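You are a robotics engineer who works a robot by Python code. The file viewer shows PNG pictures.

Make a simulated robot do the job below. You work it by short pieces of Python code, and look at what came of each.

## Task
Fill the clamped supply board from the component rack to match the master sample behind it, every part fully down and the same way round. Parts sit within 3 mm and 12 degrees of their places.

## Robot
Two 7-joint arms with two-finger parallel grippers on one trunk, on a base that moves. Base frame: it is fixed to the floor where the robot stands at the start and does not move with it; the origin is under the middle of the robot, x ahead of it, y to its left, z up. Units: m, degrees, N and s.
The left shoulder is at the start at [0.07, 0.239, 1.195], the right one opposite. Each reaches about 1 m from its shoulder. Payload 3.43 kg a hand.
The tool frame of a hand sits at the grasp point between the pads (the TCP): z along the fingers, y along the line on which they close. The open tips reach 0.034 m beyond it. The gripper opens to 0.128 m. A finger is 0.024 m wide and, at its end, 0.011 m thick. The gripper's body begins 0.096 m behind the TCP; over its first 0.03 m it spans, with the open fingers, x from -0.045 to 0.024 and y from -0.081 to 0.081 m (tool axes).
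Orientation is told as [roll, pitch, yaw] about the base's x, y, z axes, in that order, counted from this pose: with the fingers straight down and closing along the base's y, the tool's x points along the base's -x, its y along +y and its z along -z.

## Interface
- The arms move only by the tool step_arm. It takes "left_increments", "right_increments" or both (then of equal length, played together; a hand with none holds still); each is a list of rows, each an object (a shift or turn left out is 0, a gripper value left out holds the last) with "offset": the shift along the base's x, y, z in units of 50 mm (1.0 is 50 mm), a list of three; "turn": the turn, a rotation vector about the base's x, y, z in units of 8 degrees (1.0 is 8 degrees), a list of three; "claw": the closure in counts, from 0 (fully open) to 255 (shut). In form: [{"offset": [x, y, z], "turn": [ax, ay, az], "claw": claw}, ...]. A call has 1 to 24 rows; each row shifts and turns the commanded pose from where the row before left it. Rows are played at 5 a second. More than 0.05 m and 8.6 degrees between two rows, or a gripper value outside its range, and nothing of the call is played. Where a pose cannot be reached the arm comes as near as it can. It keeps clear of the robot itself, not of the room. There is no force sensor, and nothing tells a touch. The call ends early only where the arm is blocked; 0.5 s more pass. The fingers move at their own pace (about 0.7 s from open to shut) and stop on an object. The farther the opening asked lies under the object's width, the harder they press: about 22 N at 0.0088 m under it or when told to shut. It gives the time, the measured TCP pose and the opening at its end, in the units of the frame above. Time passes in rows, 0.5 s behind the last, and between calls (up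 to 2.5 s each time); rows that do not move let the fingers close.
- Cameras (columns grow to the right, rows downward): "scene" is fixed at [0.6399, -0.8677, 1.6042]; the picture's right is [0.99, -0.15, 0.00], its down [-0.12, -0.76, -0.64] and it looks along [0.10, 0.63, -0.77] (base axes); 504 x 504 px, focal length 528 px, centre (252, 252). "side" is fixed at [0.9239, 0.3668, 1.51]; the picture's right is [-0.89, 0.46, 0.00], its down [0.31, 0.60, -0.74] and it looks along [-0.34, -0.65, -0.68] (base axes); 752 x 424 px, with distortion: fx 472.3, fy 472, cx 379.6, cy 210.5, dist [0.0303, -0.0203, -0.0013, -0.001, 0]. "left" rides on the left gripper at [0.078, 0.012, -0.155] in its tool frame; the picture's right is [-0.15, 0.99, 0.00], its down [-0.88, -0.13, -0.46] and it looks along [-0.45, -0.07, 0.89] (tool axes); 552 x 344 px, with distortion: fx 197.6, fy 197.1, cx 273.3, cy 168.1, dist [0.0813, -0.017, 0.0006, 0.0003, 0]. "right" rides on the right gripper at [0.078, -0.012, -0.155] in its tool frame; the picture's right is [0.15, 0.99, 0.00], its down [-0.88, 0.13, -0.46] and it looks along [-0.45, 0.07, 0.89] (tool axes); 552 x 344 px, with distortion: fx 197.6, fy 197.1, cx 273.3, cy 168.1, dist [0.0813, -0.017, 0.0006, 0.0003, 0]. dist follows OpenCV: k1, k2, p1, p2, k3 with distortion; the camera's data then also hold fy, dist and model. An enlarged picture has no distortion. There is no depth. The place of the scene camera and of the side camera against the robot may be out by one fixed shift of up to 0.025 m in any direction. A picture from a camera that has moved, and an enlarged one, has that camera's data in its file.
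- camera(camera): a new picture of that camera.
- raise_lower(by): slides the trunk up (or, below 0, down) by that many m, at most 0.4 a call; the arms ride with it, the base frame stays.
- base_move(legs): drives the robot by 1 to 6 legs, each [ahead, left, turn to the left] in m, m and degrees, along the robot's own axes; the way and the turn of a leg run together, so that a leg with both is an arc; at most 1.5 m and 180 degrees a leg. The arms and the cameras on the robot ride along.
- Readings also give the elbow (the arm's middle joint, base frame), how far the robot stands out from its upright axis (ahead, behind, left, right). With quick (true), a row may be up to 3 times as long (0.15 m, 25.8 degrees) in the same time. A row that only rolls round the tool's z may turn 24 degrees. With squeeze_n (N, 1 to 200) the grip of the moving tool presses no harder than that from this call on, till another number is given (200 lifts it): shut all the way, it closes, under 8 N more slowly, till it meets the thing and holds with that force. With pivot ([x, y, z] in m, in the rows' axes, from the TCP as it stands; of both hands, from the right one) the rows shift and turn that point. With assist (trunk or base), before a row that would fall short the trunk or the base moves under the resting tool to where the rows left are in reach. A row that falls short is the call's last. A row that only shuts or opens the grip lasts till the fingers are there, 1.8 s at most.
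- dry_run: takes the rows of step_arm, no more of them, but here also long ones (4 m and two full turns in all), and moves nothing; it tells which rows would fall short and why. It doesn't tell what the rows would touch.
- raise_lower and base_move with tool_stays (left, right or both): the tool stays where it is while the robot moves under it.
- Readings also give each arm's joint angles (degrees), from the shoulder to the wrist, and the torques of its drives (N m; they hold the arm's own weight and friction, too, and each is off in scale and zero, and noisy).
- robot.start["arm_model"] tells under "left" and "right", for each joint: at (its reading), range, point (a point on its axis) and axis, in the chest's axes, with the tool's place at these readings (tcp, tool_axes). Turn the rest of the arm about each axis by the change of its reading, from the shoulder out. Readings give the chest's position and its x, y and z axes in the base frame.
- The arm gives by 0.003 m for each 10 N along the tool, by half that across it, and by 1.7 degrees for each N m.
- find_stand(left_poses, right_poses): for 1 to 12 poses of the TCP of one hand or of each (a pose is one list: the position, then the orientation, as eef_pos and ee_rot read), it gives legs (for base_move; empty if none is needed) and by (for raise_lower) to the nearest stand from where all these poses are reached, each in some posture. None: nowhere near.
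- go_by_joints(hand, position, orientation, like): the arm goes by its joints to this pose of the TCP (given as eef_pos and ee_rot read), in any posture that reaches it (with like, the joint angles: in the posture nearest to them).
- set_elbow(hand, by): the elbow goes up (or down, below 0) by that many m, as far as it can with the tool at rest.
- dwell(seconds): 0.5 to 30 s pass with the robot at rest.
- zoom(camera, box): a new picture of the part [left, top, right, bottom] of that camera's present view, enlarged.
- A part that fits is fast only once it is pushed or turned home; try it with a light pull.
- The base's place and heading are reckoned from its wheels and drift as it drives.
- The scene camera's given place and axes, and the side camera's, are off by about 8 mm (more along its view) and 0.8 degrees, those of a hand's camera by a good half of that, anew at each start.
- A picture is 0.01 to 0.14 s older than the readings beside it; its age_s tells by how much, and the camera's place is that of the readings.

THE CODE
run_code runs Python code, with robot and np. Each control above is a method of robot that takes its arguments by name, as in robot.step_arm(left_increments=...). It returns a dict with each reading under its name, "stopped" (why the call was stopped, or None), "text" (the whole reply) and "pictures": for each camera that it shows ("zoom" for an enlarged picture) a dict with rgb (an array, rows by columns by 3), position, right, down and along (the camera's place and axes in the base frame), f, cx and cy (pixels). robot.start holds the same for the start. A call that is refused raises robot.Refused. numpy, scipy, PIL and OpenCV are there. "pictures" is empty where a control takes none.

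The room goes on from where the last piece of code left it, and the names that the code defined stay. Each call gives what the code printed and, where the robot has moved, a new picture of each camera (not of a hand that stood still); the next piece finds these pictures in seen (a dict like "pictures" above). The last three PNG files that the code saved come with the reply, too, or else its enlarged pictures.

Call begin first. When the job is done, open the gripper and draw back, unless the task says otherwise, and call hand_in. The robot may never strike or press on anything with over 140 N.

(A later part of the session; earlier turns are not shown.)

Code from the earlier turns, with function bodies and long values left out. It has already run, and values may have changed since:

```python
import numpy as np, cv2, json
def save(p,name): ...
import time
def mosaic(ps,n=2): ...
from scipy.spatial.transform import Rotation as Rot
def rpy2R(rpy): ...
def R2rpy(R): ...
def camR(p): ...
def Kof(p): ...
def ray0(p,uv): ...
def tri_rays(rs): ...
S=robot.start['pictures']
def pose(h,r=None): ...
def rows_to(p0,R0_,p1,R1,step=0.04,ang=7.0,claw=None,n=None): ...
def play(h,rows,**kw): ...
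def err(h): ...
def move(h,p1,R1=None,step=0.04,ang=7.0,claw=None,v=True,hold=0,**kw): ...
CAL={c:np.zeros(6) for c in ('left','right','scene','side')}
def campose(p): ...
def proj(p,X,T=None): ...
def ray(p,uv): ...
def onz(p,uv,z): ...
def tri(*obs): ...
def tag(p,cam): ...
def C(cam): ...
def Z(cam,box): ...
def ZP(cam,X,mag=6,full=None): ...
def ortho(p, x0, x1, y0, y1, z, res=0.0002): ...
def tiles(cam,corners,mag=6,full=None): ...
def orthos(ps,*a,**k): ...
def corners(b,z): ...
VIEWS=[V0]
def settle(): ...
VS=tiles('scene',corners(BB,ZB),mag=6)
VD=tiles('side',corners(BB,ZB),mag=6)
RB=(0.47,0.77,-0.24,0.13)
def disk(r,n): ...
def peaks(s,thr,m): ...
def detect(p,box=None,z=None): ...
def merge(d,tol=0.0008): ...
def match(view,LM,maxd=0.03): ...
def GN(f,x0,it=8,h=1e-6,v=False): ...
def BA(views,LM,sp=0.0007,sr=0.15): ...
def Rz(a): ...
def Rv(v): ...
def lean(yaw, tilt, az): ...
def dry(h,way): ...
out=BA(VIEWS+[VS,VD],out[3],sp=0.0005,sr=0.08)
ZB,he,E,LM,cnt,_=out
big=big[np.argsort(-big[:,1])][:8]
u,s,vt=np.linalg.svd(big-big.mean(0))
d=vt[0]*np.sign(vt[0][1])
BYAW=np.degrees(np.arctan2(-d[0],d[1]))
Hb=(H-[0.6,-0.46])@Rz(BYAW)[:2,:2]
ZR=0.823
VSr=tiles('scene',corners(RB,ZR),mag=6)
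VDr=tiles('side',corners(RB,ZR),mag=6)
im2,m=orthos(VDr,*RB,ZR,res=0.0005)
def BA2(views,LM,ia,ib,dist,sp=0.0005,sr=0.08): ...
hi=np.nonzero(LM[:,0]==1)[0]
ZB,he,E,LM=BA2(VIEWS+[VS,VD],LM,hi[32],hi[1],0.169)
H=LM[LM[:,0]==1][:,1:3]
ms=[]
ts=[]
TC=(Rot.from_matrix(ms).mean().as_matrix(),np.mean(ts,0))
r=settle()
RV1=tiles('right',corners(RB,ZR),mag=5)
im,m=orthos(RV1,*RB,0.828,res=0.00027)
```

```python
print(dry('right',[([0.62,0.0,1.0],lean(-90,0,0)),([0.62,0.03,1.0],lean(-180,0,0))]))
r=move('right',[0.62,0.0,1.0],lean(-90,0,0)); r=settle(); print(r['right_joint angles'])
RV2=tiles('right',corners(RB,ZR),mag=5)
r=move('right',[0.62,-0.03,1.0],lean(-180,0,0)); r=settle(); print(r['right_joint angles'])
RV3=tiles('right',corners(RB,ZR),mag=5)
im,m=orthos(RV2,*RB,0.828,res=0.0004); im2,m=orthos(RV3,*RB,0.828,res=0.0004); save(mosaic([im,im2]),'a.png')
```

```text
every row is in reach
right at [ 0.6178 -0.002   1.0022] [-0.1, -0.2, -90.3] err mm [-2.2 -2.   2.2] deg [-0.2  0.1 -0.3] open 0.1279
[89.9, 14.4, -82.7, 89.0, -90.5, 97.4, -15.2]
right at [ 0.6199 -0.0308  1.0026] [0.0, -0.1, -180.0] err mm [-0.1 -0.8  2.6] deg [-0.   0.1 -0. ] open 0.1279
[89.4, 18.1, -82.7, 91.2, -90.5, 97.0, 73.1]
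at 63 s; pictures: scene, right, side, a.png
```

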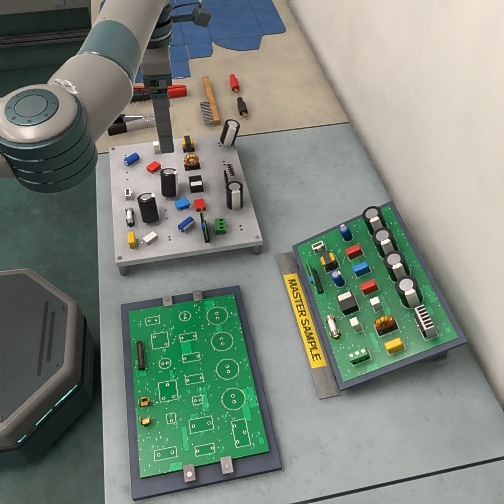

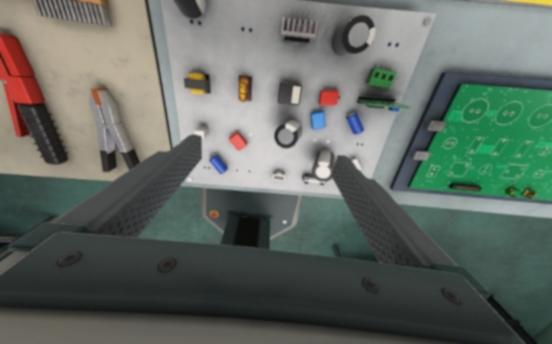

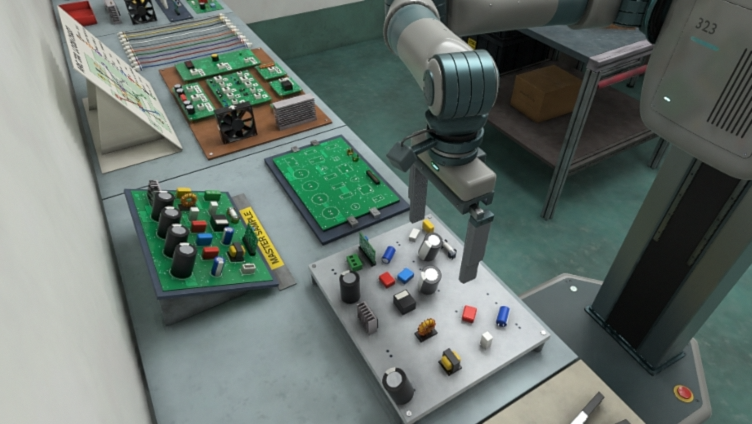

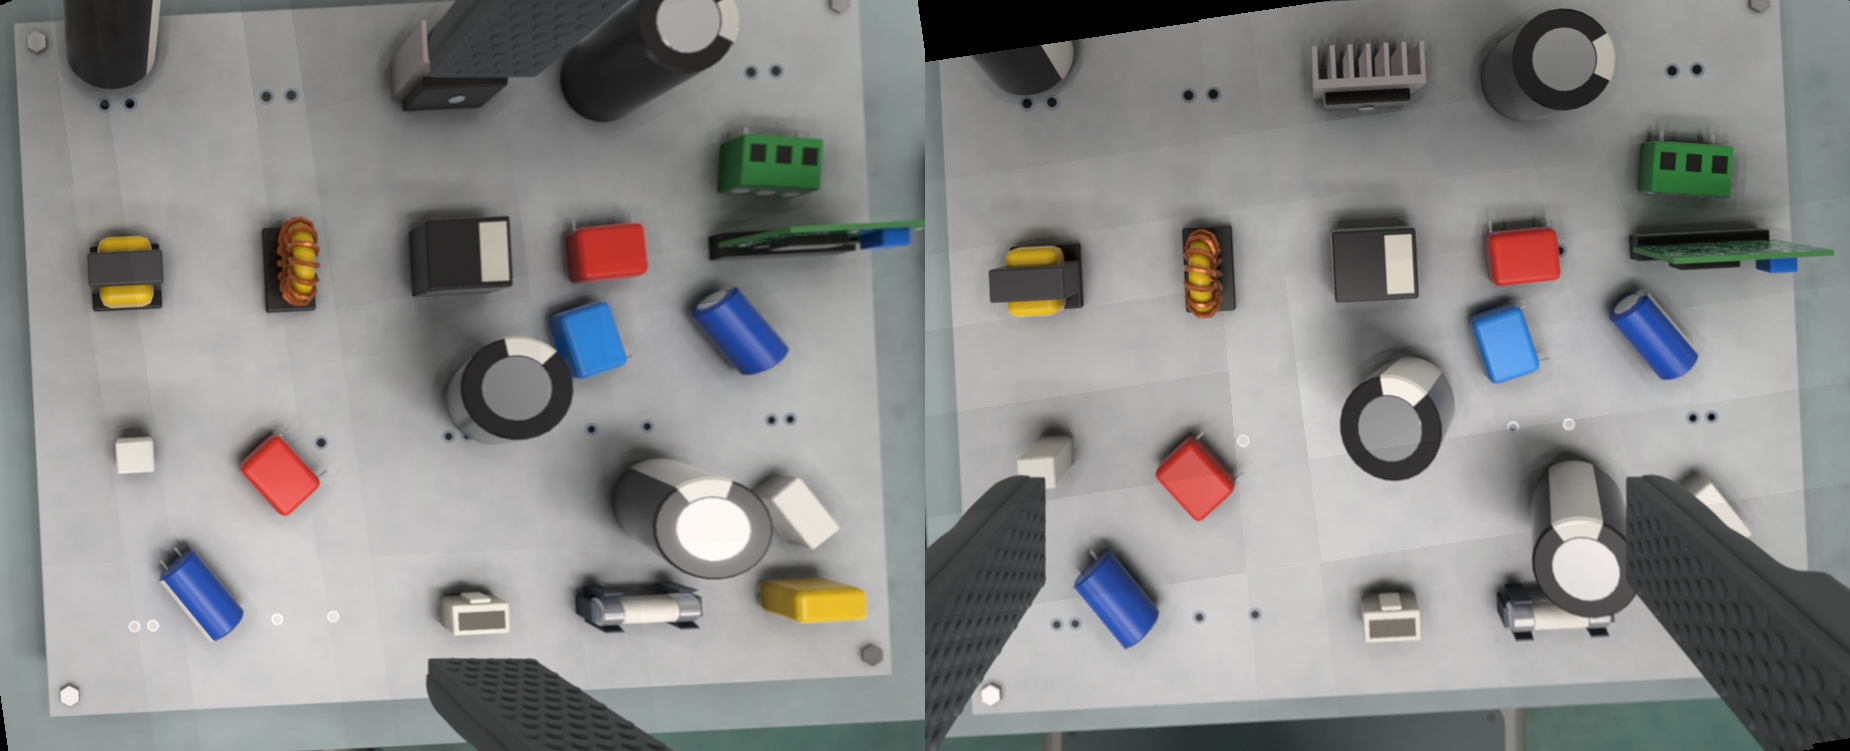

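```python
def px2w(u,v,box,res): return np.array([box[1]-v*res,box[3]-u*res])
rh=[(104,104),(129,103),(266,96),(291,95),(751,72),(776,71),(321,442),(448,436),(591,429),(647,426),(771,420),(790,419),(134,626),(153,625),(277,619),(333,617)]
RH=np.array([[*px2w(u,v,RB,0.0004),0.828] for u,v in rh])
def findhole(p,X,win=0.004,thr=0.7):
    uv=proj(p,X); Hh,W=p['rgb'].shape[:2]
    if not(14<uv[0]<W-14 and 14<uv[1]<Hh-14): return None
    e=win+0.003; res=0.0002
    im,m=ortho(p,X[0]-e,X[0]+e,X[1]-e,X[1]+e,X[2],res); g=im.astype(np.float32).mean(2)
    best=None
    for T in (cv2.GaussianBlur(-0.25*disk(2.5/0.2,15)-disk(1.4/0.2,15),(0,0),1.3),cv2.GaussianBlur(disk(2.5/0.2,15)-disk(1.5/0.2,15),(0,0),1.3)):
        s=np.pad(cv2.matchTemplate(g,T,cv2.TM_CCOEFF_NORMED),15); mm=cv2.erode(m.astype(np.uint8),np.ones((27,27),np.uint8))>0
        pk=peaks(s,thr,mm)
        for q in pk:
            if best is None or q[2]>best[2]: best=q
    if best is None: return None
    return proj(p,np.array([X[0]+e-best[0]*res,X[1]+e-best[1]*res,X[2]])),best[2]
views=[VSr,VDr,RV1,RV2,RV3]
ob=[]
for k,v in enumerate(views):
    for j,X in enumerate(RH):
        c=[(findhole(p,X,0.003,0.8),p) for p in v]; c=[a for a in c if a[0]]
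        if c: (uv,s),p=max(c,key=lambda a:a[0][1]); ob.append((k,j,p,uv))
print([sum(o[0]==k for o in ob) for k in range(5)])
def pert(T,e,piv):
    Q=Rot.from_rotvec(e[:3]).as_matrix(); return Q@T[0],piv+Q@(T[1]-piv)+e[3:]
T0=[campose(v[0]) for v in views]
def f(x,split=False):
    P=np.c_[x[1:33].reshape(-1,2),np.full(16,x[0])]; E=x[33:].reshape(3,6)
    Ts=T0[:2]+[pert(T0[2+i],E[i],views[2+i][0]['pose']['right'][0]) for i in range(3)]
    r=np.array([proj(p,P[j],Ts[k])-uv for k,j,p,uv in ob])
    if split: return r,Ts
    return np.r_[r.ravel()/0.25,(E/np.r_[[np.radians(0.07)]*3,[0.0006]*3]).ravel()]
x,J=GN(f,np.r_[0.828,RH[:,:2].ravel(),np.zeros(18)])
r,Ts=f(x,True); print('z',x[0],'res',np.abs(r).max(1).round(1)); print(x[33:].reshape(3,6)*[57.3,57.3,57.3,1e3,1e3,1e3])
ZR=x[0]; RH=np.c_[x[1:33].reshape(-1,2),np.full(16,ZR)]; print(RH)
for k in (2,3,4):
    for p in views[k]: p['T']=Ts[k]
print(np.linalg.norm(RH[0]-RH[1]),np.linalg.norm(RH[8]-RH[9]),np.linalg.norm(RH[10]-RH[11]),np.degrees(np.arctan2(*(RH[5]-RH[0])[:2]*[1,-1])))
```

```text
[14, 14, 7, 16, 14]
z 0.8266217340222338 res [0.2 0.1 0.1 0.1 0.5 0.3 0.3 0.3 0.2 0.2 0.4 0.2 0.2 0.1 0.1 0.2 0.3 0.2 0.2 0.2 0.2 0.5 0.1 0.2 0.4 0.3 0.1 0.1 0.  0.1 0.1 0.1 0.1 0.1 0.1 0.3 0.3 0.3 0.4
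 0.  0.  0.1 0.1 0.2 0.1 0.  0.1 0.1 0.1 0.1 0.1 0.2 0.3 0.3 0.1 0.1 0.1 0.2 0.3 0.2 0.1 0.1 0.2 0.1 0.2]
[[ 0.0822  0.0147  0.0267  0.3801  1.6478 -0.5605]
 [ 0.0456  0.0333 -0.035  -0.4695  0.213   0.3277]
 [-0.0627  0.0279 -0.0442 -0.7351 -1.1532  0.6331]]
[[ 0.7284  0.0886  0.8266]
 [ 0.7288  0.0786  0.8266]
 [ 0.7315  0.0236  0.8266]
 [ 0.732   0.0136  0.8266]
 [ 0.7412 -0.1711  0.8266]
 [ 0.7417 -0.1811  0.8266]
 [ 0.5924  0.0017  0.8266]
 [ 0.5949 -0.0496  0.8266]
 [ 0.5977 -0.107   0.8266]
 [ 0.5989 -0.1294  0.8266]
 [ 0.6014 -0.1793  0.8266]
 [ 0.6018 -0.1868  0.8266]
 [ 0.5185  0.0768  0.8266]
 [ 0.5189  0.0694  0.8266]
 [ 0.5214  0.0194  0.8266]
 [ 0.5225 -0.0031  0.8266]]
0.01004992628549128 0.02242153962835531 0.007501351341445457 2.8302966540068213
at 63 s; pictures: none, as the robot has not moved
```

```python
lib=r'''
I3=np.eye(3)
def box(lo,hi,r=0,occ=True,use=True): return dict(t='box',lo=np.array(lo,float),hi=np.array(hi,float),r=r,occ=occ,use=use)
def cyl(c,ax,r,L,occ=True,use=True,rims=(0,1),sil=True): return dict(t='cyl',c=np.array(c,float),ax=ax,r=r,L=L,occ=occ,use=use,rims=rims,sil=sil)
def line(a,b,n): return dict(t='line',a=np.array(a,float),b=np.array(b,float),n=np.array(n,float),occ=False,use=True)
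def ring(c,r): return dict(t='ring',c=np.array(c,float),r=r,occ=False,use=True)
def samples(prims,eye):
    # part frame, mm. returns points, tangents, valid
    P=[];T=[];V=[];U=[]
    for g in prims:
        n0=sum(len(p) for p in P)
        if g['t']=='box':
            r=g['r'];lo=g['lo']+r;hi=g['hi']-r; s=np.linspace(0.12,0.88,7)
            for a in range(3):
                b,c=(a+1)%3,(a+2)%3
                for sb in(-1,1):
                    for sc in(-1,1):
                        p=np.zeros((len(s),3));p[:,a]=lo[a]+s*(hi[a]-lo[a]);p[:,b]=hi[b] if sb>0 else lo[b];p[:,c]=hi[c] if sc>0 else lo[c]
                        w=eye-p; w/=np.linalg.norm(w,axis=1)[:,None]; fb=w[:,b]*sb; fc=w[:,c]*sc
                        if r>0:
                            n=np.cross(I3[a],w); n/=np.linalg.norm(n,axis=1)[:,None]+1e-9; n*=np.sign(n[:,b]*sb+n[:,c]*sc)[:,None]
                            p=p+r*n; v=(fb*fc<0)
                        else: v=((fb>0)&(fc>0)&(np.minimum(fb,fc)>0.12))|(fb*fc<=0)
                        P.append(p);T.append(np.tile(I3[a],(len(s),1)));V.append(v)
        elif g['t']=='cyl':
            a=g['ax'];b,c=(a+1)%3,(a+2)%3; th=np.linspace(0,2*np.pi,36 if g['r']>3 else 8,endpoint=False)
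            rad=np.outer(np.cos(th),I3[b])+np.outer(np.sin(th),I3[c]); tan=np.cross(I3[a],rad)
            for e in g['rims']:
                p=g['c']+e*g['L']*I3[a]+g['r']*rad; w=eye-p
                P.append(p);T.append(tan);V.append(((w*rad).sum(1)>0)|(w[:,a]*(2*e-1)>0))
            if g['sil']:
                s=np.linspace(0.1,0.9,10 if g['r']>3 else 4); p=g['c']+np.outer(s*g['L'],I3[a]); w=eye-p; d=np.hypot(w[:,b],w[:,c]); w[:,a]=0; w/=d[:,None]
                n=np.cross(I3[a],w); k=(g['r']/d)[:,None]
                for sg in(-1,1): P.append(p+g['r']*(sg*n*np.sqrt(1-k*k)+w*k));T.append(np.tile(I3[a],(len(s),1)));V.append(np.ones(len(s),bool))
        elif g['t']=='line':
            s=np.linspace(0.15,0.85,6); p=g['a']+np.outer(s,g['b']-g['a']); w=eye-p; w/=np.linalg.norm(w,axis=1)[:,None]
            P.append(p);T.append(np.tile((g['b']-g['a'])/np.linalg.norm(g['b']-g['a']),(len(s),1)));V.append(w@g['n']>0.2)
        elif g['t']=='ring':
            th=np.linspace(0,2*np.pi,24,endpoint=False); rad=np.c_[np.cos(th),np.sin(th),0*th]; p=g['c']+g['r']*rad
            P.append(p);T.append(np.cross(I3[2],rad));V.append((eye-p)[:,2]>0)
        U.append(np.full(sum(len(p) for p in P)-n0,g['use']))
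    return np.vstack(P),np.vstack(T),np.concatenate(V),np.concatenate(U)
def hits(prims,P,eye,grow=-0.25):
    h=np.zeros(len(P),bool); D=eye-P
    for g in prims:
        if not g['occ']: continue
        if g['t']=='box':
            k=grow-(0.45*g['r'] if grow<0 else 0); N=np.vstack([I3,-I3]); d=np.r_[g['hi']+k,-g['lo']+k]
        else:
            a=g['ax'];b,c=(a+1)%3,(a+2)%3; th=np.linspace(0,2*np.pi,32,endpoint=False)
            N=np.vstack([np.outer(np.cos(th),I3[b])+np.outer(np.sin(th),I3[c]),I3[a],-I3[a]]); d=N@g['c']+np.r_[np.full(32,g['r']*0.995),g['L'],0]+grow
        num=d-P@N.T; den=D@N.T; t=num/np.where(np.abs(den)<1e-12,1e-12,den)
        t0=np.where(den<0,t,0).max(1); t1=np.where(den>=0,t,1).min(1); h|=(t0<t1)
    return h
def loc(T,X): return (np.asarray(X)-T[1])@T[0]*1000
def wld(T,x): return np.asarray(x,float)@T[0].T/1000+T[1]
def vis(prims,T,p,occ=(),floor=None):
    eye=loc(T,campose(p)[1]); P,Tn,V,U=samples(prims,eye); V=V&~hits(prims,P,eye); X=wld(T,P)
    for op,oT in occ: V&=~hits(op,loc(oT,X),loc(oT,campose(p)[1]),grow=0.5)
    if floor is not None: V&=X[:,2]>floor-0.0005
    uv=proj(p,X); Hh,W=p['rgb'].shape[:2]; V&=(uv[:,0]>3)&(uv[:,0]<W-4)&(uv[:,1]>3)&(uv[:,1]<Hh-4)
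    t=proj(p,wld(T,P+0.1*Tn))-uv; t/=np.linalg.norm(t,axis=1)[:,None]+1e-12
    return V,U,uv,t
def search(p,uv,t,k):
    if 'fl' not in p: p['fl']=np.sqrt(p['rgb'].astype(np.float32)+8)*16
    n=np.c_[-t[:,1],t[:,0]]; s=np.arange(-k-1.5,k+1.51,0.5); acc=0
    for o in(-1.5,0,1.5):
        q=(uv[:,None]+n[:,None]*s[None,:,None]+t[:,None]*o).astype(np.float32); acc=acc+cv2.remap(p['fl'],q[...,0],q[...,1],cv2.INTER_LINEAR,borderMode=cv2.BORDER_REPLICATE)/3
    g=np.linalg.norm(acc[:,4:]-acc[:,:-4],axis=2)/2; s=s[2:-2]
    lm=np.zeros_like(g,bool); lm[:,1:-1]=(g[:,1:-1]>=g[:,:-2])&(g[:,1:-1]>g[:,2:])
    sc=np.minimum(g,25)*lm*np.exp(-0.5*(s/(0.7*k))**2); i=np.clip(sc.argmax(1),1,len(s)-2); a=np.arange(len(uv))
    g0,g1,g2=g[a,i-1],g[a,i],g[a,i+1]; d=np.clip(0.5*(g0-g2)/(g0-2*g1+g2-1e-9),-1,1)*0.5
    w=np.clip((g1-2.0)/6,0,1)*(sc.max(1)>0)
    return uv+n*(s[i]+d)[:,None],n,w
def fit(model,dims,T,pics,free=(),occ=(),floor=None,ks=(10,7,5,4,3,2.5,2.5),sp=(5,5,5),sr=(10,10,10),v=True):
    dims=dict(dims); T0=T; d0=np.array([dims[k] for k in free],float); x=np.zeros(6+len(free))
    def un(x): return (Rot.from_rotvec(np.radians(x[:3])).as_matrix()@T0[0],T0[1]+x[3:6]/1000),{**dims,**dict(zip(free,d0+x[6:]))}
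    for k in ks:
        T,dm=un(x); pr=model(dm); obs=[]
        for p in pics:
            V,U,uv,t=vis(pr,T,p,occ,floor); idx=np.nonzero(V&U)[0]
            if len(idx)<3: continue
            q,n,w=search(p,uv[idx],t[idx],k); obs.append((p,campose(p),idx,q,n,w))
        def f(x):
            T,dm=un(x); pr=model(dm)
            return np.concatenate([((proj(p,wld(T,samples(pr,loc(T,c[1]))[0][idx]),c)-q)*n).sum(1) for p,c,idx,q,n,w in obs])
        w0=np.concatenate([o[5] for o in obs]); r=f(x); J=np.stack([(f(x+1e-3*e)-r)/1e-3 for e in np.eye(len(x))],1)
        Pm=np.diag(1/np.r_[sr,sp,np.full(len(free),3.0)]**2); dx=np.zeros(len(x))
        for it in range(8):
            w=w0/(1+((r+J@dx)/max(0.6,k/5))**2)**(1 if it<4 else 2)
            A=J.T@(J*w[:,None])+Pm; dx=np.linalg.solve(A,-J.T@(w*r)-Pm@x)
        x=x+dx; rr=r+J@dx
    T,dm=un(x); sd=np.sqrt(np.diag(np.linalg.inv(A)))
    if v: print(' fit n',len(rr),'inl %.2f'%((np.abs(rr)<1)&(w0>0.2)).mean(),'pos',T[1].round(5),'rpy',Rot.from_matrix(T[0]).as_euler('xyz',degrees=True).round(1),'sd',sd[:6].round(2),{k:round(float(dm[k]),2) for k in free})
    return T,dm
def overlay(items,p,X,size=60,out=360,occ=(),floor=None,pts=()):
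    c=proj(p,X); R,o=campose(p); h=size/2000*p['f']/((X-o)@R[:,2]); s=out/(2*h)
    M=np.array([[s,0,out/2-s*c[0]],[0,s,out/2-s*c[1]]]); im=cv2.warpAffine(p['rgb'],M,(out,out),flags=cv2.INTER_CUBIC)
    for pr,T in items:
        V,U,uv,t=vis(pr,T,p,occ,floor)
        for q,tt,u in zip(uv[V],t[V],U[V]):
            a=(q-c)*s+out/2; cv2.line(im,tuple(np.round((a-2*tt)*8).astype(int)),tuple(np.round((a+2*tt)*8).astype(int)),(255,0,255) if u else (0,255,255),1,cv2.LINE_AA,3)
    for Q in pts:
        a=(proj(p,Q)-c)*s+out/2; cv2.drawMarker(im,tuple(np.round(a).astype(int)),(255,128,0),cv2.MARKER_CROSS,9,1)
    return im
def best(view,X):
    def m(p):
        uv=proj(p,X); Hh,W=p['rgb'].shape[:2]; return min(uv[0],W-uv[0],uv[1],Hh-uv[1])
    p=max(view,key=m); return p if m(p)>10 else None
def stitch(view,X,n=420):
    # one picture round X out of the tiles of one view
    p0=best(view,X)
    if p0 is None: return None
    q={k:v for k,v in p0.items() if k not in('fl','det')}; c=proj(p0,X); q['cx']=p0['cx']-round(c[0])+n//2; q['cy']=p0['cy']-round(c[1])+n//2
    im=np.zeros((n,n,3),np.uint8)
    for p in [a for a in view if a is not p0]+[p0]:
        s=q['f']/p['f']; M=np.array([[s,0,q['cx']-s*p['cx']],[0,s,q['cy']-s*p['cy']]])
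        a=cv2.warpAffine(p['rgb'],M,(n,n),flags=cv2.INTER_CUBIC,borderMode=cv2.BORDER_REPLICATE); m=cv2.warpAffine(np.full(p['rgb'].shape[:2],255,np.uint8),M,(n,n))>250
        im[m]=a[m]
    q['rgb']=im; return q
'''
exec(lib)
def leads(d,xy): return [cyl([x,y,-d['ll']],2,0.5,d['ll'],occ=False,use=False,rims=(0,)) for x,y in xy]
def m_box(d): return [box([-d['a']/2,-d['b']/2,0],[d['a']/2,d['b']/2,d['h']],d.get('r',0))]+leads(d,[(-d['p']/2,0),(d['p']/2,0)])
def m_cap(d):
    R=d['D']/2; out=[cyl([0,0,0],2,R,d['h']),ring([0,0,d['h']],d['di']/2)]
    for s in(-1,1):
        n=np.array([np.cos(np.radians(d['w'])),s*np.sin(np.radians(d['w'])),0])
        out+=[line(n*R,n*R+[0,0,d['h']],n),line(n*d['di']/2+[0,0,d['h']],n*R+[0,0,d['h']],[0,0,1])]
    return out+leads(d,[(-d['p']/2,0),(d['p']/2,0)])
def lying(top_az,roll=0):
    # part z toward azimuth top_az, part y up
    z=Rz(top_az)[:,0]; y=np.array([0,0,1.]); return np.c_[np.cross(y,z),y,z]@Rz(roll)
PART={}
def P_(name,model,dims,R,xyz): PART[name]=dict(m=model,d=dict(dims),T=(R,np.array(xyz,float)))
film=dict(a=26,b=12,h=20,r=2,p=22.5,ll=5); wh=dict(a=12,b=12,h=24,r=0,p=7.5,ll=5)
def w2(u,v,z,view=RV2):
    X=np.r_[px2w(u,v,RB,0.0004),0.828]; o=campose(view[0])[1]; return o+(X-o)*(z-o[2])/(X[2]-o[2])
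def lie(name,model,dims,u,v,az,t,roll=0):
    c=w2(u,v,ZR+t/2000); R=lying(az,roll); P_(name,model,dims,R,c-R[:,2]*dims['h']/2000)
lie('redB',m_box,film,607,252,185,12); lie('blueF',m_box,film,589,340,108,12); lie('redA',m_box,film,280,475,135,12); lie('whiteL',m_box,wh,798,512,38,12)
P_('yellow',m_box,film,Rz(92.85),[*w2(813,600,ZR+0.010)[:2],ZR]); P_('whiteS',m_box,wh,Rz(92.85),[*w2(135,455,ZR+0.024)[:2],ZR])
RVS=[VSr,VDr,RV1,RV2,RV3]
def ctr(n): return wld(PART[n]['T'],[0,0,PART[n]['d']['h']/2])
def pics_for(n,views=None): return [q for q in (stitch(v,ctr(n)) for v in (views or RVS)) if q is not None]
def others(n): return [(a['m'](a['d']),a['T']) for k,a in PART.items() if k!=n and np.linalg.norm(ctr(k)-ctr(n))<0.12]
def rfit(n,free=(),size=50,out=250,views=None,**k):
    a=PART[n]; ps=pics_for(n,views); print(n,end='')
    a['T'],a['d']=fit(a['m'],a['d'],a['T'],ps,free,occ=others(n),floor=ZR,**k)
    ims=[overlay([(a['m'](a['d']),a['T'])],p,ctr(n),size,out,floor=ZR) for p in ps]
    return ims+[np.zeros((out,out,3),np.uint8)]*(5-len(ims))
t=time.time(); ims=[]
for n in PART: ims+=rfit(n,('a','b','h'))
save(mosaic(ims,5),'a.png'); print(time.time()-t)
```

```text
redB fit n 210 inl 0.84 pos [ 0.6773 -0.1079  0.834 ] rpy [ 94.9  -0.4 -84.1] sd [1.04 0.73 0.31 0.05 0.08 0.17] {'a': 25.52, 'b': 12.66, 'h': 19.91}
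blueF fit n 210 inl 0.79 pos [ 0.6362 -0.1109  0.833 ] rpy [  89.4    0.  -161.7] sd [1.16 0.8  0.38 0.08 0.08 0.22] {'a': 26.55, 'b': 11.91, 'h': 19.95}
redA fit n 168 inl 0.84 pos [0.5867 0.0124 0.8326] rpy [  89.5    0.6 -138. ] sd [0.94 0.86 0.42 0.11 0.07 0.19] {'a': 25.95, 'b': 12.98, 'h': 19.9}
whiteL fit n 301 inl 0.76 pos [ 0.5555 -0.1914  0.8324] rpy [ 90.3  -0.2 128.8] sd [0.53 0.41 0.26 0.07 0.09 0.12] {'a': 13.63, 'b': 11.17, 'h': 25.54}
yellow fit n 210 inl 0.80 pos [ 0.532  -0.1863  0.827 ] rpy [-0.7 -0.7 92.2] sd [1.04 0.67 0.35 0.13 0.19 0.17] {'a': 25.71, 'b': 12.12, 'h': 20.21}
whiteS fit n 217 inl 0.76 pos [0.5891 0.0765 0.8272] rpy [-2.2  0.3 93. ] sd [0.23 0.3  0.46 0.09 0.08 0.19] {'a': 13.89, 'b': 11.0, 'h': 24.71}
8.78563141822815
at 63 s; pictures: a.png
```

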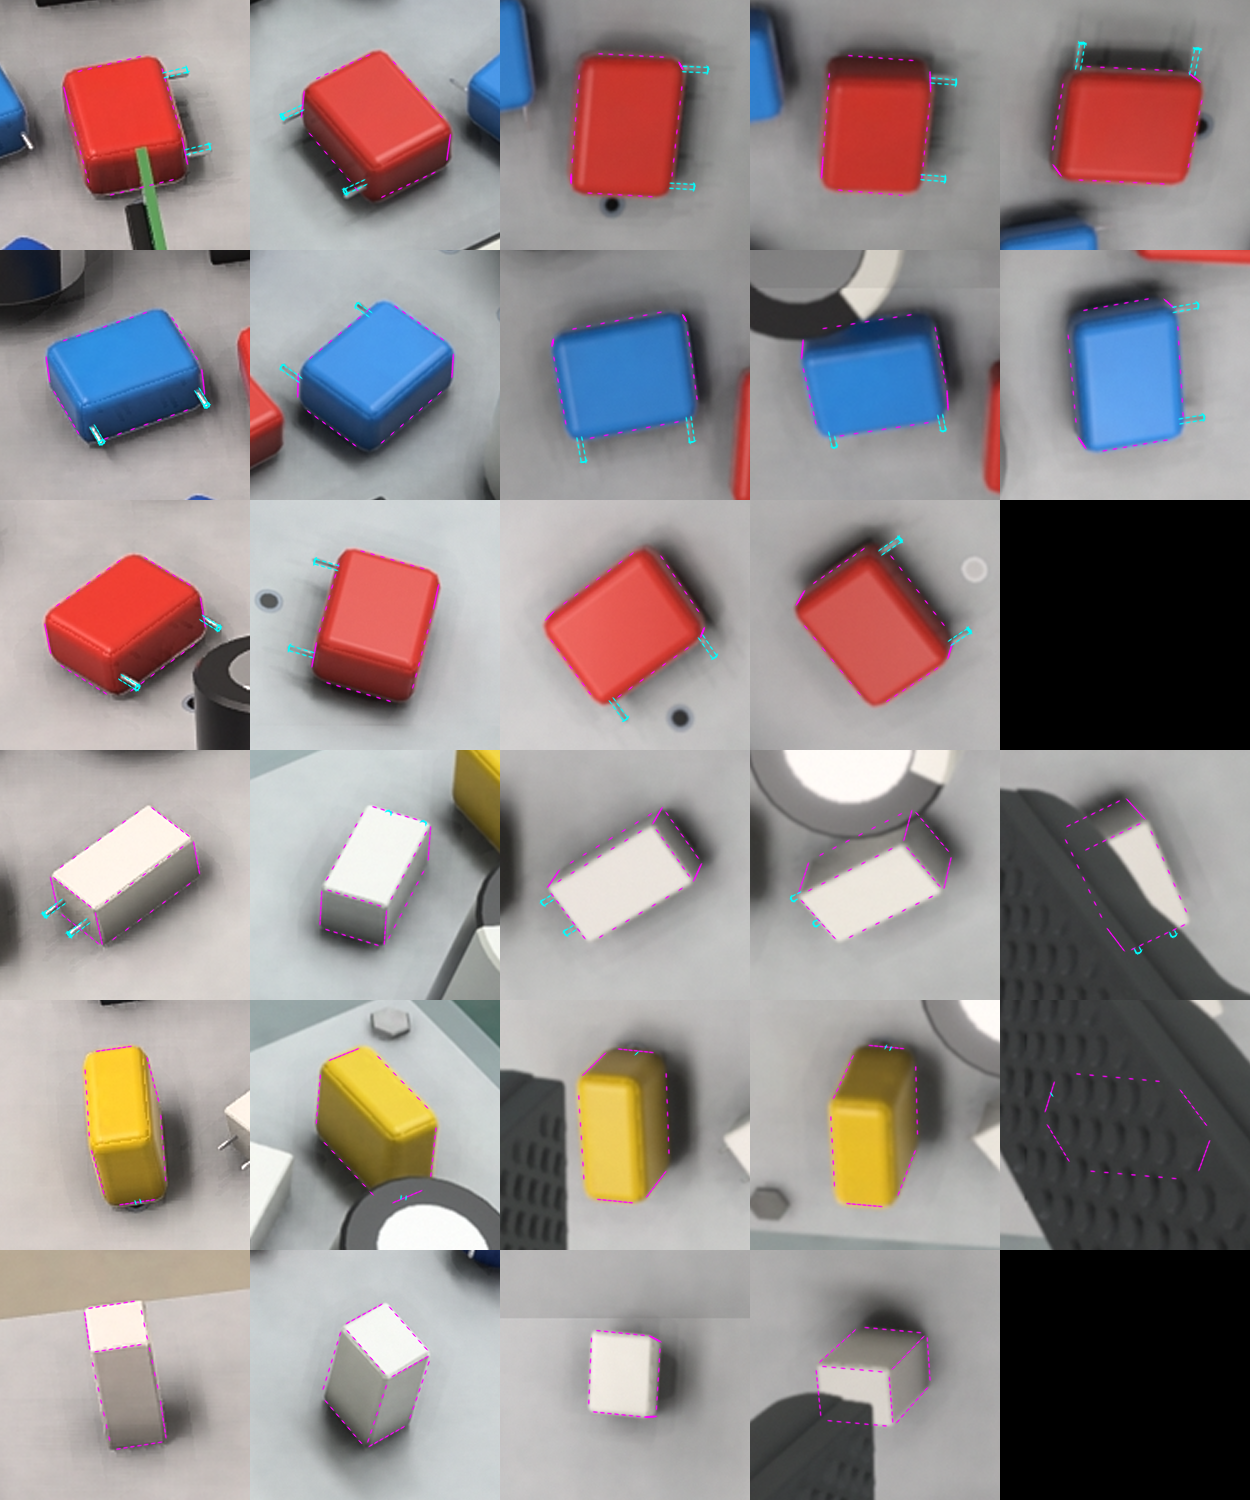

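```python
bigd=dict(D=34,h=50,di=21,w=25,p=10,ll=5); smd=dict(D=16,h=30,di=10,w=25,p=7.5,ll=5)
def w3(view,u,v,res,z0):
    X=np.r_[px2w(u,v,RB,res),z0]; o=campose(view[0])[1]; d=X-o; return o,d/np.linalg.norm(d)
tops={'capA':[w3(VSr,371,52,.0005,.823),w3(VDr,1307-740,98,.0005,.823),w3(RV3,1563-925,59,.0004,.828)],
      'capB':[w3(VSr,235,320,.0005,.823),w3(VDr,1182-740,370,.0005,.823),w3(RV2,517,388,.0004,.828)],
      'capC':[w3(VSr,377,420,.0005,.823),w3(VDr,1324-740,472,.0005,.823),w3(RV2,713,528,.0004,.828)]}
for k,v in tops.items(): print(k,tri_rays(v))
p=S['scene']; p['cam']='scene'
tD=tri_rays([w3(VDr,886-740,53,.0005,.823),ray(p,(232.7,123.3))]); print(tD)
def stand(name,top,base_xy,az):
    top=np.array(top); b=np.array([*base_xy,ZR+0.005]); z=(top-b)/np.linalg.norm(top-b); x=Rz(az)[:,0]; x=x-z*(x@z); x/=np.linalg.norm(x)
    P_(name,m_cap,bigd,np.c_[x,np.cross(z,x),z],top-z*0.05)
stand('capA',tri_rays(tops['capA'])[0],w2(606,78,ZR+0.005)[:2],-87)
stand('capB',tri_rays(tops['capB'])[0],w2(490,400,ZR+0.005)[:2],-20)
stand('capC',tri_rays(tops['capC'])[0],w2(660,503,ZR+0.005)[:2],5)
stand('capD',tD[0],w2(110,45,ZR+0.005)[:2],-90)
ims=[]
for n in ('capA','capB','capC','capD'):
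    rfit(n,('D','h','di','w'),ks=(14,10,7)); ims+=rfit(n,('D','h','di','w'),size=80)
lie('smallB',m_cap,smd,741,331,38,16,roll=170); lie('smallA',m_cap,smd,201,595,-143,16,roll=10)
for n in ('smallA','smallB'): ims+=rfit(n,('D','h','di'),sr=(30,30,10))
save(mosaic(ims,5),'a.png')
```

```text
capA (array([ 0.7381, -0.1109,  0.8763]), [np.float64(0.0007676558888864828), np.float64(0.001165485631643881), np.float64(0.0014710381301892312)])
capB (array([ 0.6137, -0.0523,  0.8795]), [np.float64(0.000695385992394172), np.float64(0.0004570119949379269), np.float64(0.0004358894629254364)])
capC (array([ 0.567 , -0.1179,  0.8793]), [np.float64(0.00030680895145658517), np.float64(0.00021174689866824744), np.float64(0.00010291940584621175)])
(array([0.7603, 0.0837, 0.8814]), [np.float64(0.0005129173424766558), np.float64(0.0005129173424764971)])
capA fit n 556 inl 0.71 pos [ 0.7383 -0.1111  0.8274] rpy [  0.2   0.1 -86.6] sd [0.08 0.07 0.17 0.05 0.06 0.12] {'D': 34.58, 'h': 48.96, 'di': 21.62, 'w': 28.6}
capA fit n 556 inl 0.72 pos [ 0.7383 -0.1111  0.8274] rpy [  0.2   0.1 -86.7] sd [0.1  0.08 0.2  0.06 0.07 0.14] {'D': 34.61, 'h': 49.06, 'di': 21.63, 'w': 28.7}
capB fit n 553 inl 0.74 pos [ 0.6098 -0.0649  0.8321] rpy [-16.3  -0.2 -17.1] sd [0.08 0.09 0.17 0.06 0.06 0.12] {'D': 34.54, 'h': 49.3, 'di': 21.73, 'w': 28.85}
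capB fit n 552 inl 0.73 pos [ 0.6098 -0.0647  0.8323] rpy [-16.2  -0.1 -17.3] sd [0.1  0.1  0.21 0.07 0.07 0.16] {'D': 34.77, 'h': 49.22, 'di': 21.81, 'w': 28.93}
capC fit n 584 inl 0.68 pos [ 0.5694 -0.131   0.8318] rpy [-16.3  -0.8  11. ] sd [0.08 0.1  0.17 0.06 0.07 0.12] {'D': 34.01, 'h': 49.66, 'di': 21.49, 'w': 28.47}
capC fit n 585 inl 0.73 pos [ 0.5695 -0.131   0.8317] rpy [-16.3  -0.9  11. ] sd [0.11 0.12 0.2  0.08 0.09 0.13] {'D': 33.93, 'h': 49.81, 'di': 21.48, 'w': 28.32}
capD fit n 224 inl 0.57 pos [0.7471 0.0859 0.8328] rpy [-16.2  -0.4 -98.2] sd [0.14 0.11 0.26 0.07 0.07 0.18] {'D': 34.86, 'h': 48.92, 'di': 21.45, 'w': 28.18}
capD fit n 224 inl 0.57 pos [0.7471 0.086  0.833 ] rpy [-16.2  -0.4 -98.3] sd [0.18 0.13 0.3  0.08 0.1  0.2 ] {'D': 34.83, 'h': 48.92, 'di': 21.46, 'w': 28.11}
smallA fit n 339 inl 0.72 pos [0.5451 0.0605 0.8356] rpy [ 92.1  15.3 -50.3] sd [1.94 1.55 0.21 0.07 0.06 0.12] {'D': 17.83, 'h': 30.88, 'di': 11.34}
smallB fit n 526 inl 0.69 pos [ 0.6245 -0.1695  0.8353] rpy [-89.9  -6.3 -49.4] sd [0.89 0.75 0.2  0.07 0.08 0.12] {'D': 16.66, 'h': 31.65, 'di': 11.12}
at 63 s; pictures: a.png
```

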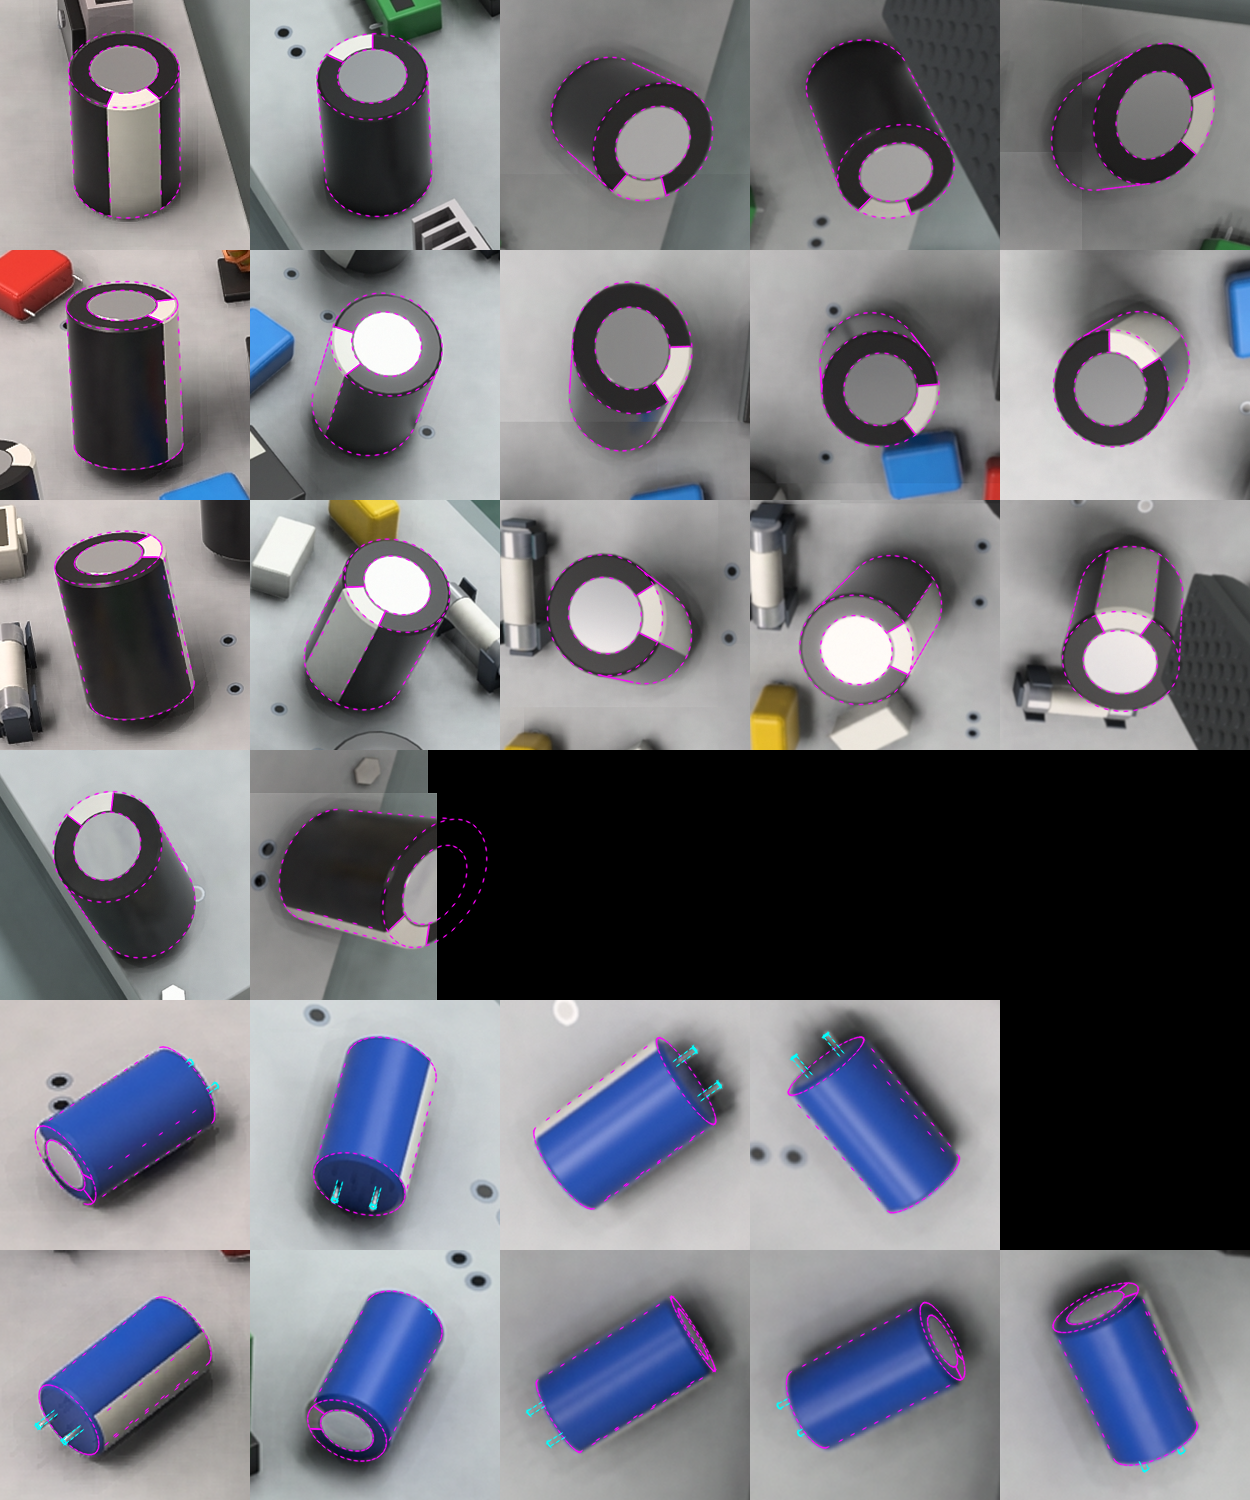

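```python
def m_cap(d):
    R=d['D']/2; c=d['c']; h=d['h']; out=[cyl([0,0,c],2,R,h-2*c),cyl([0,0,0],2,R-c,h,sil=False),ring([0,0,h],d['di']/2)]
    for s in(-1,1):
        n=np.array([np.cos(np.radians(d['w'])),s*np.sin(np.radians(d['w'])),0])
        out+=[line(n*R+[0,0,c],n*R+[0,0,h-c],n),line(n*d['di']/2+[0,0,h],n*(R-c)+[0,0,h],[0,0,1])]
    return out+leads(d,[(-d['p']/2,0),(d['p']/2,0)])
bigd=dict(D=35,h=50,di=21.6,w=28.6,p=10,ll=5,c=1.0); smd=dict(D=18,h=32,di=11.2,w=28.6,p=7.5,ll=5,c=0.8)
for n in ('capA','capB','capC','capD'): PART[n].update(m=m_cap,d=dict(bigd))
for n in ('smallA','smallB'): PART[n].update(m=m_cap,d=dict(smd))
R,o=PART['smallA']['T']; PART['smallA']['T']=(lying(-140.3,180-10),o)
for n in ('capA','capB','capC','capD'): rfit(n,('D','h','c'),ks=(4,3,2.5,2.5))
ims=[]
for n in ('smallA','smallB'): ims+=rfit(n,('D','h','c'),sr=(30,30,10))
def rect(c,u,v,n):
    c,u,v=map(lambda a:np.array(a,float),(c,u,v)); return [line(c+s*u-v,c+s*u+v,n) for s in(-1,1)]+[line(c+s*v-u,c+s*v+u,n) for s in(-1,1)]
def m_term(d):
    out=[box([-d['a']/2,-d['b']/2,0],[d['a']/2,d['b']/2,d['h']])]
    for i in(-1,0,1): out+=rect([i*d['s'],d['b']/2,d['ez']],[d['ew']/2,0,0],[0,0,d['eh']/2],[0,1,0])+[ring([i*d['s'],0,d['h']],d['sr'])]
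    return out+leads(d,[(-d['p']/2,0),(d['p']/2,0)])
term=dict(a=30,b=14,h=20,s=10,ez=7,ew=5.5,eh=6.5,sr=2.6,p=20,ll=5)
lie('term',m_term,term,771,164,178,14)
def m_relay(d): return [box([-d['a']/2,-d['b']/2,0],[d['a']/2,d['b']/2,d['h']])]+rect([d['lx'],0,d['h']],[d['lw']/2,0,0],[0,d['lh']/2,0],[0,0,1])+leads(d,[(12,0),(-10,8),(-10,-8)])
P_('relay',m_relay,dict(a=31,b=26,h=22,lx=8.5,lw=10,lh=22,ll=5),Rz(-87.15),[*w2(470,252,ZR+0.022)[:2],ZR])
def m_trafo(d): return [box([-d['a']/2,-d['b']/2,0],[d['a']/2,d['b']/2,d['t']]),box([-d['ca']/2,-d['cb']/2,d['t']],[d['ca']/2,d['cb']/2,d['h']]),box([-d['ya']/2,-d['yb']/2,d['y0']],[d['ya']/2,d['yb']/2,d['y1']],3)]+leads(d,[(9,-9),(-9,9)])
P_('trafo',m_trafo,dict(a=26,b=28,t=3,ca=12,cb=26,h=28,ya=26,yb=20,y0=7,y1=24,ll=5),Rz(2.85),[*w2(127,272,ZR+0.003)[:2],ZR])
def m_tor(d): return [box([-d['a']/2,-d['b']/2,0],[d['a']/2,d['b']/2,d['t']]),cyl([0,-7,d['h']-17],1,17,14,use=False)]+leads(d,[(12,0),(-12,0)])
P_('toroid',m_tor,dict(a=34,b=20,t=3,h=36,ll=5),Rz(2.85),[*w2(290,270,ZR+0.003)[:2],ZR])
def m_head(d): return [box([-d['a']/2,-d['b']/2,0],[d['a']/2,d['b']/2,d['h']]),box([-4,d['b']/2,4],[4,d['b']/2+3,12],use=False)]+rect([0,0,d['h']],[d['ia']/2,0,0],[0,d['ib']/2,0],[0,0,1])+leads(d,[(6,0),(-6,0)])
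P_('header',m_head,dict(a=22,b=13,h=14,ia=18,ib=8,ll=5),Rz(-87.15),[*w2(481,619,ZR+0.014)[:2],ZR])
for n,fr in (('term','a b h s ez ew eh sr'),('relay','a b h lx lw lh'),('trafo','a b t ca cb h ya yb y0 y1'),('toroid','a b t'),('header','a b h ia ib')):
    rfit(n,fr.split(),ks=(12,9,7)); ims+=rfit(n,fr.split(),size=60)
save(mosaic(ims,5),'a.png')
```

```text
capA fit n 763 inl 0.78 pos [ 0.7383 -0.1111  0.8264] rpy [  0.1   0.  -86.8] sd [0.08 0.07 0.19 0.05 0.06 0.11] {'D': 34.66, 'h': 50.08, 'c': 0.96}
capB fit n 742 inl 0.79 pos [ 0.6097 -0.065   0.8313] rpy [-16.3  -0.3 -17.5] sd [0.09 0.09 0.21 0.07 0.06 0.11] {'D': 34.69, 'h': 50.16, 'c': 0.88}
capC fit n 780 inl 0.86 pos [ 0.5691 -0.1312  0.8313] rpy [-16.4  -0.2  10.7] sd [0.08 0.09 0.18 0.06 0.07 0.1 ] {'D': 34.82, 'h': 50.18, 'c': 0.93}
capD fit n 305 inl 0.63 pos [0.7467 0.0859 0.8318] rpy [-16.3  -0.4 -98.4] sd [0.15 0.12 0.28 0.07 0.08 0.19] {'D': 34.89, 'h': 50.18, 'c': 0.96}
smallA fit n 552 inl 0.76 pos [0.5451 0.0605 0.8357] rpy [-92.  -11.1 129.6] sd [0.79 0.65 0.15 0.05 0.05 0.09] {'D': 17.86, 'h': 30.88, 'c': 0.01}
smallB fit n 755 inl 0.77 pos [ 0.6245 -0.1698  0.8353] rpy [-89.8  -9.8 -49.3] sd [0.65 0.52 0.14 0.05 0.06 0.07] {'D': 17.7, 'h': 31.91, 'c': 0.93}
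term fit n 857 inl 0.81 pos [ 0.711  -0.1734  0.8337] rpy [ 91.3   0.  -94. ] sd [0.23 0.3  0.09 0.05 0.04 0.09] {'a': 29.85, 'b': 14.09, 'h': 19.6, 's': 10.01, 'ez': 7.04, 'ew': 5.91, 'eh': 6.77, 'sr': 2.75}
term fit n 784 inl 0.90 pos [ 0.711  -0.1735  0.8319] rpy [ 90.1  -0.  -94. ] sd [0.27 0.37 0.11 0.06 0.05 0.2 ] {'a': 29.64, 'b': 17.39, 'h': 19.54, 's': 10.0, 'ez': 7.16, 'ew': 5.89, 'eh': 6.76, 'sr': 3.23}
relay fit n 362 inl 0.82 pos [ 0.6654 -0.0501  0.8267] rpy [  0.8  -1.4 -87.2] sd [0.22 0.22 0.15 0.07 0.06 0.14] {'a': 31.19, 'b': 25.97, 'h': 19.96, 'lx': 9.14, 'lw': 10.36, 'lh': 22.38}
relay fit n 365 inl 0.86 pos [ 0.6653 -0.05    0.8267] rpy [  0.8  -1.  -87. ] sd [0.23 0.22 0.17 0.06 0.07 0.16] {'a': 31.34, 'b': 25.98, 'h': 19.96, 'lx': 9.06, 'lw': 10.37, 'lh': 22.39}
trafo fit n 465 inl 0.75 pos [0.6587 0.0802 0.8267] rpy [ 0.4 -0.2  2.8] sd [0.13 0.15 0.15 0.04 0.04 0.14] {'a': 24.89, 'b': 27.3, 't': 0.08, 'ca': 12.15, 'cb': 27.28, 'h': 25.57, 'ya': 24.99, 'yb': 19.88, 'y0': 0.62, 'y1': 21.73}
trafo fit n 465 inl 0.77 pos [0.6587 0.0802 0.8267] rpy [ 0.6 -0.2  2.6] sd [0.16 0.16 0.17 0.04 0.04 0.2 ] {'a': 24.85, 'b': 27.29, 't': 0.11, 'ca': 12.21, 'cb': 27.33, 'h': 25.48, 'ya': 24.81, 'yb': 19.95, 'y0': 0.28, 'y1': 21.94}
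toroid fit n 157 inl 0.86 pos [0.6618 0.0152 0.8267] rpy [0.8 0.2 2.8] sd [0.71 0.61 0.25 0.04 0.06 0.16] {'a': 33.31, 'b': 19.09, 't': 3.39}
toroid fit n 157 inl 0.84 pos [0.6618 0.0152 0.8264] rpy [1.4 0.  2.9] sd [0.74 0.69 0.29 0.05 0.07 0.21] {'a': 33.27, 'b': 19.0, 't': 3.58}
header fit n 375 inl 0.73 pos [ 0.5257 -0.0567  0.8255] rpy [ -1.5  -0.1 -86.9] sd [0.28 0.44 0.27 0.1  0.06 0.23] {'a': 21.63, 'b': 9.74, 'h': 14.83, 'ia': 17.85, 'ib': 9.59}
header fit n 321 inl 0.85 pos [ 0.5258 -0.0567  0.8256] rpy [ -1.3  -0.2 -86.8] sd [0.44 0.65 0.35 0.17 0.1  2.57] {'a': 21.52, 'b': 9.63, 'h': 14.85, 'ia': 17.81, 'ib': 9.57}
at 63 s; pictures: a.png
```

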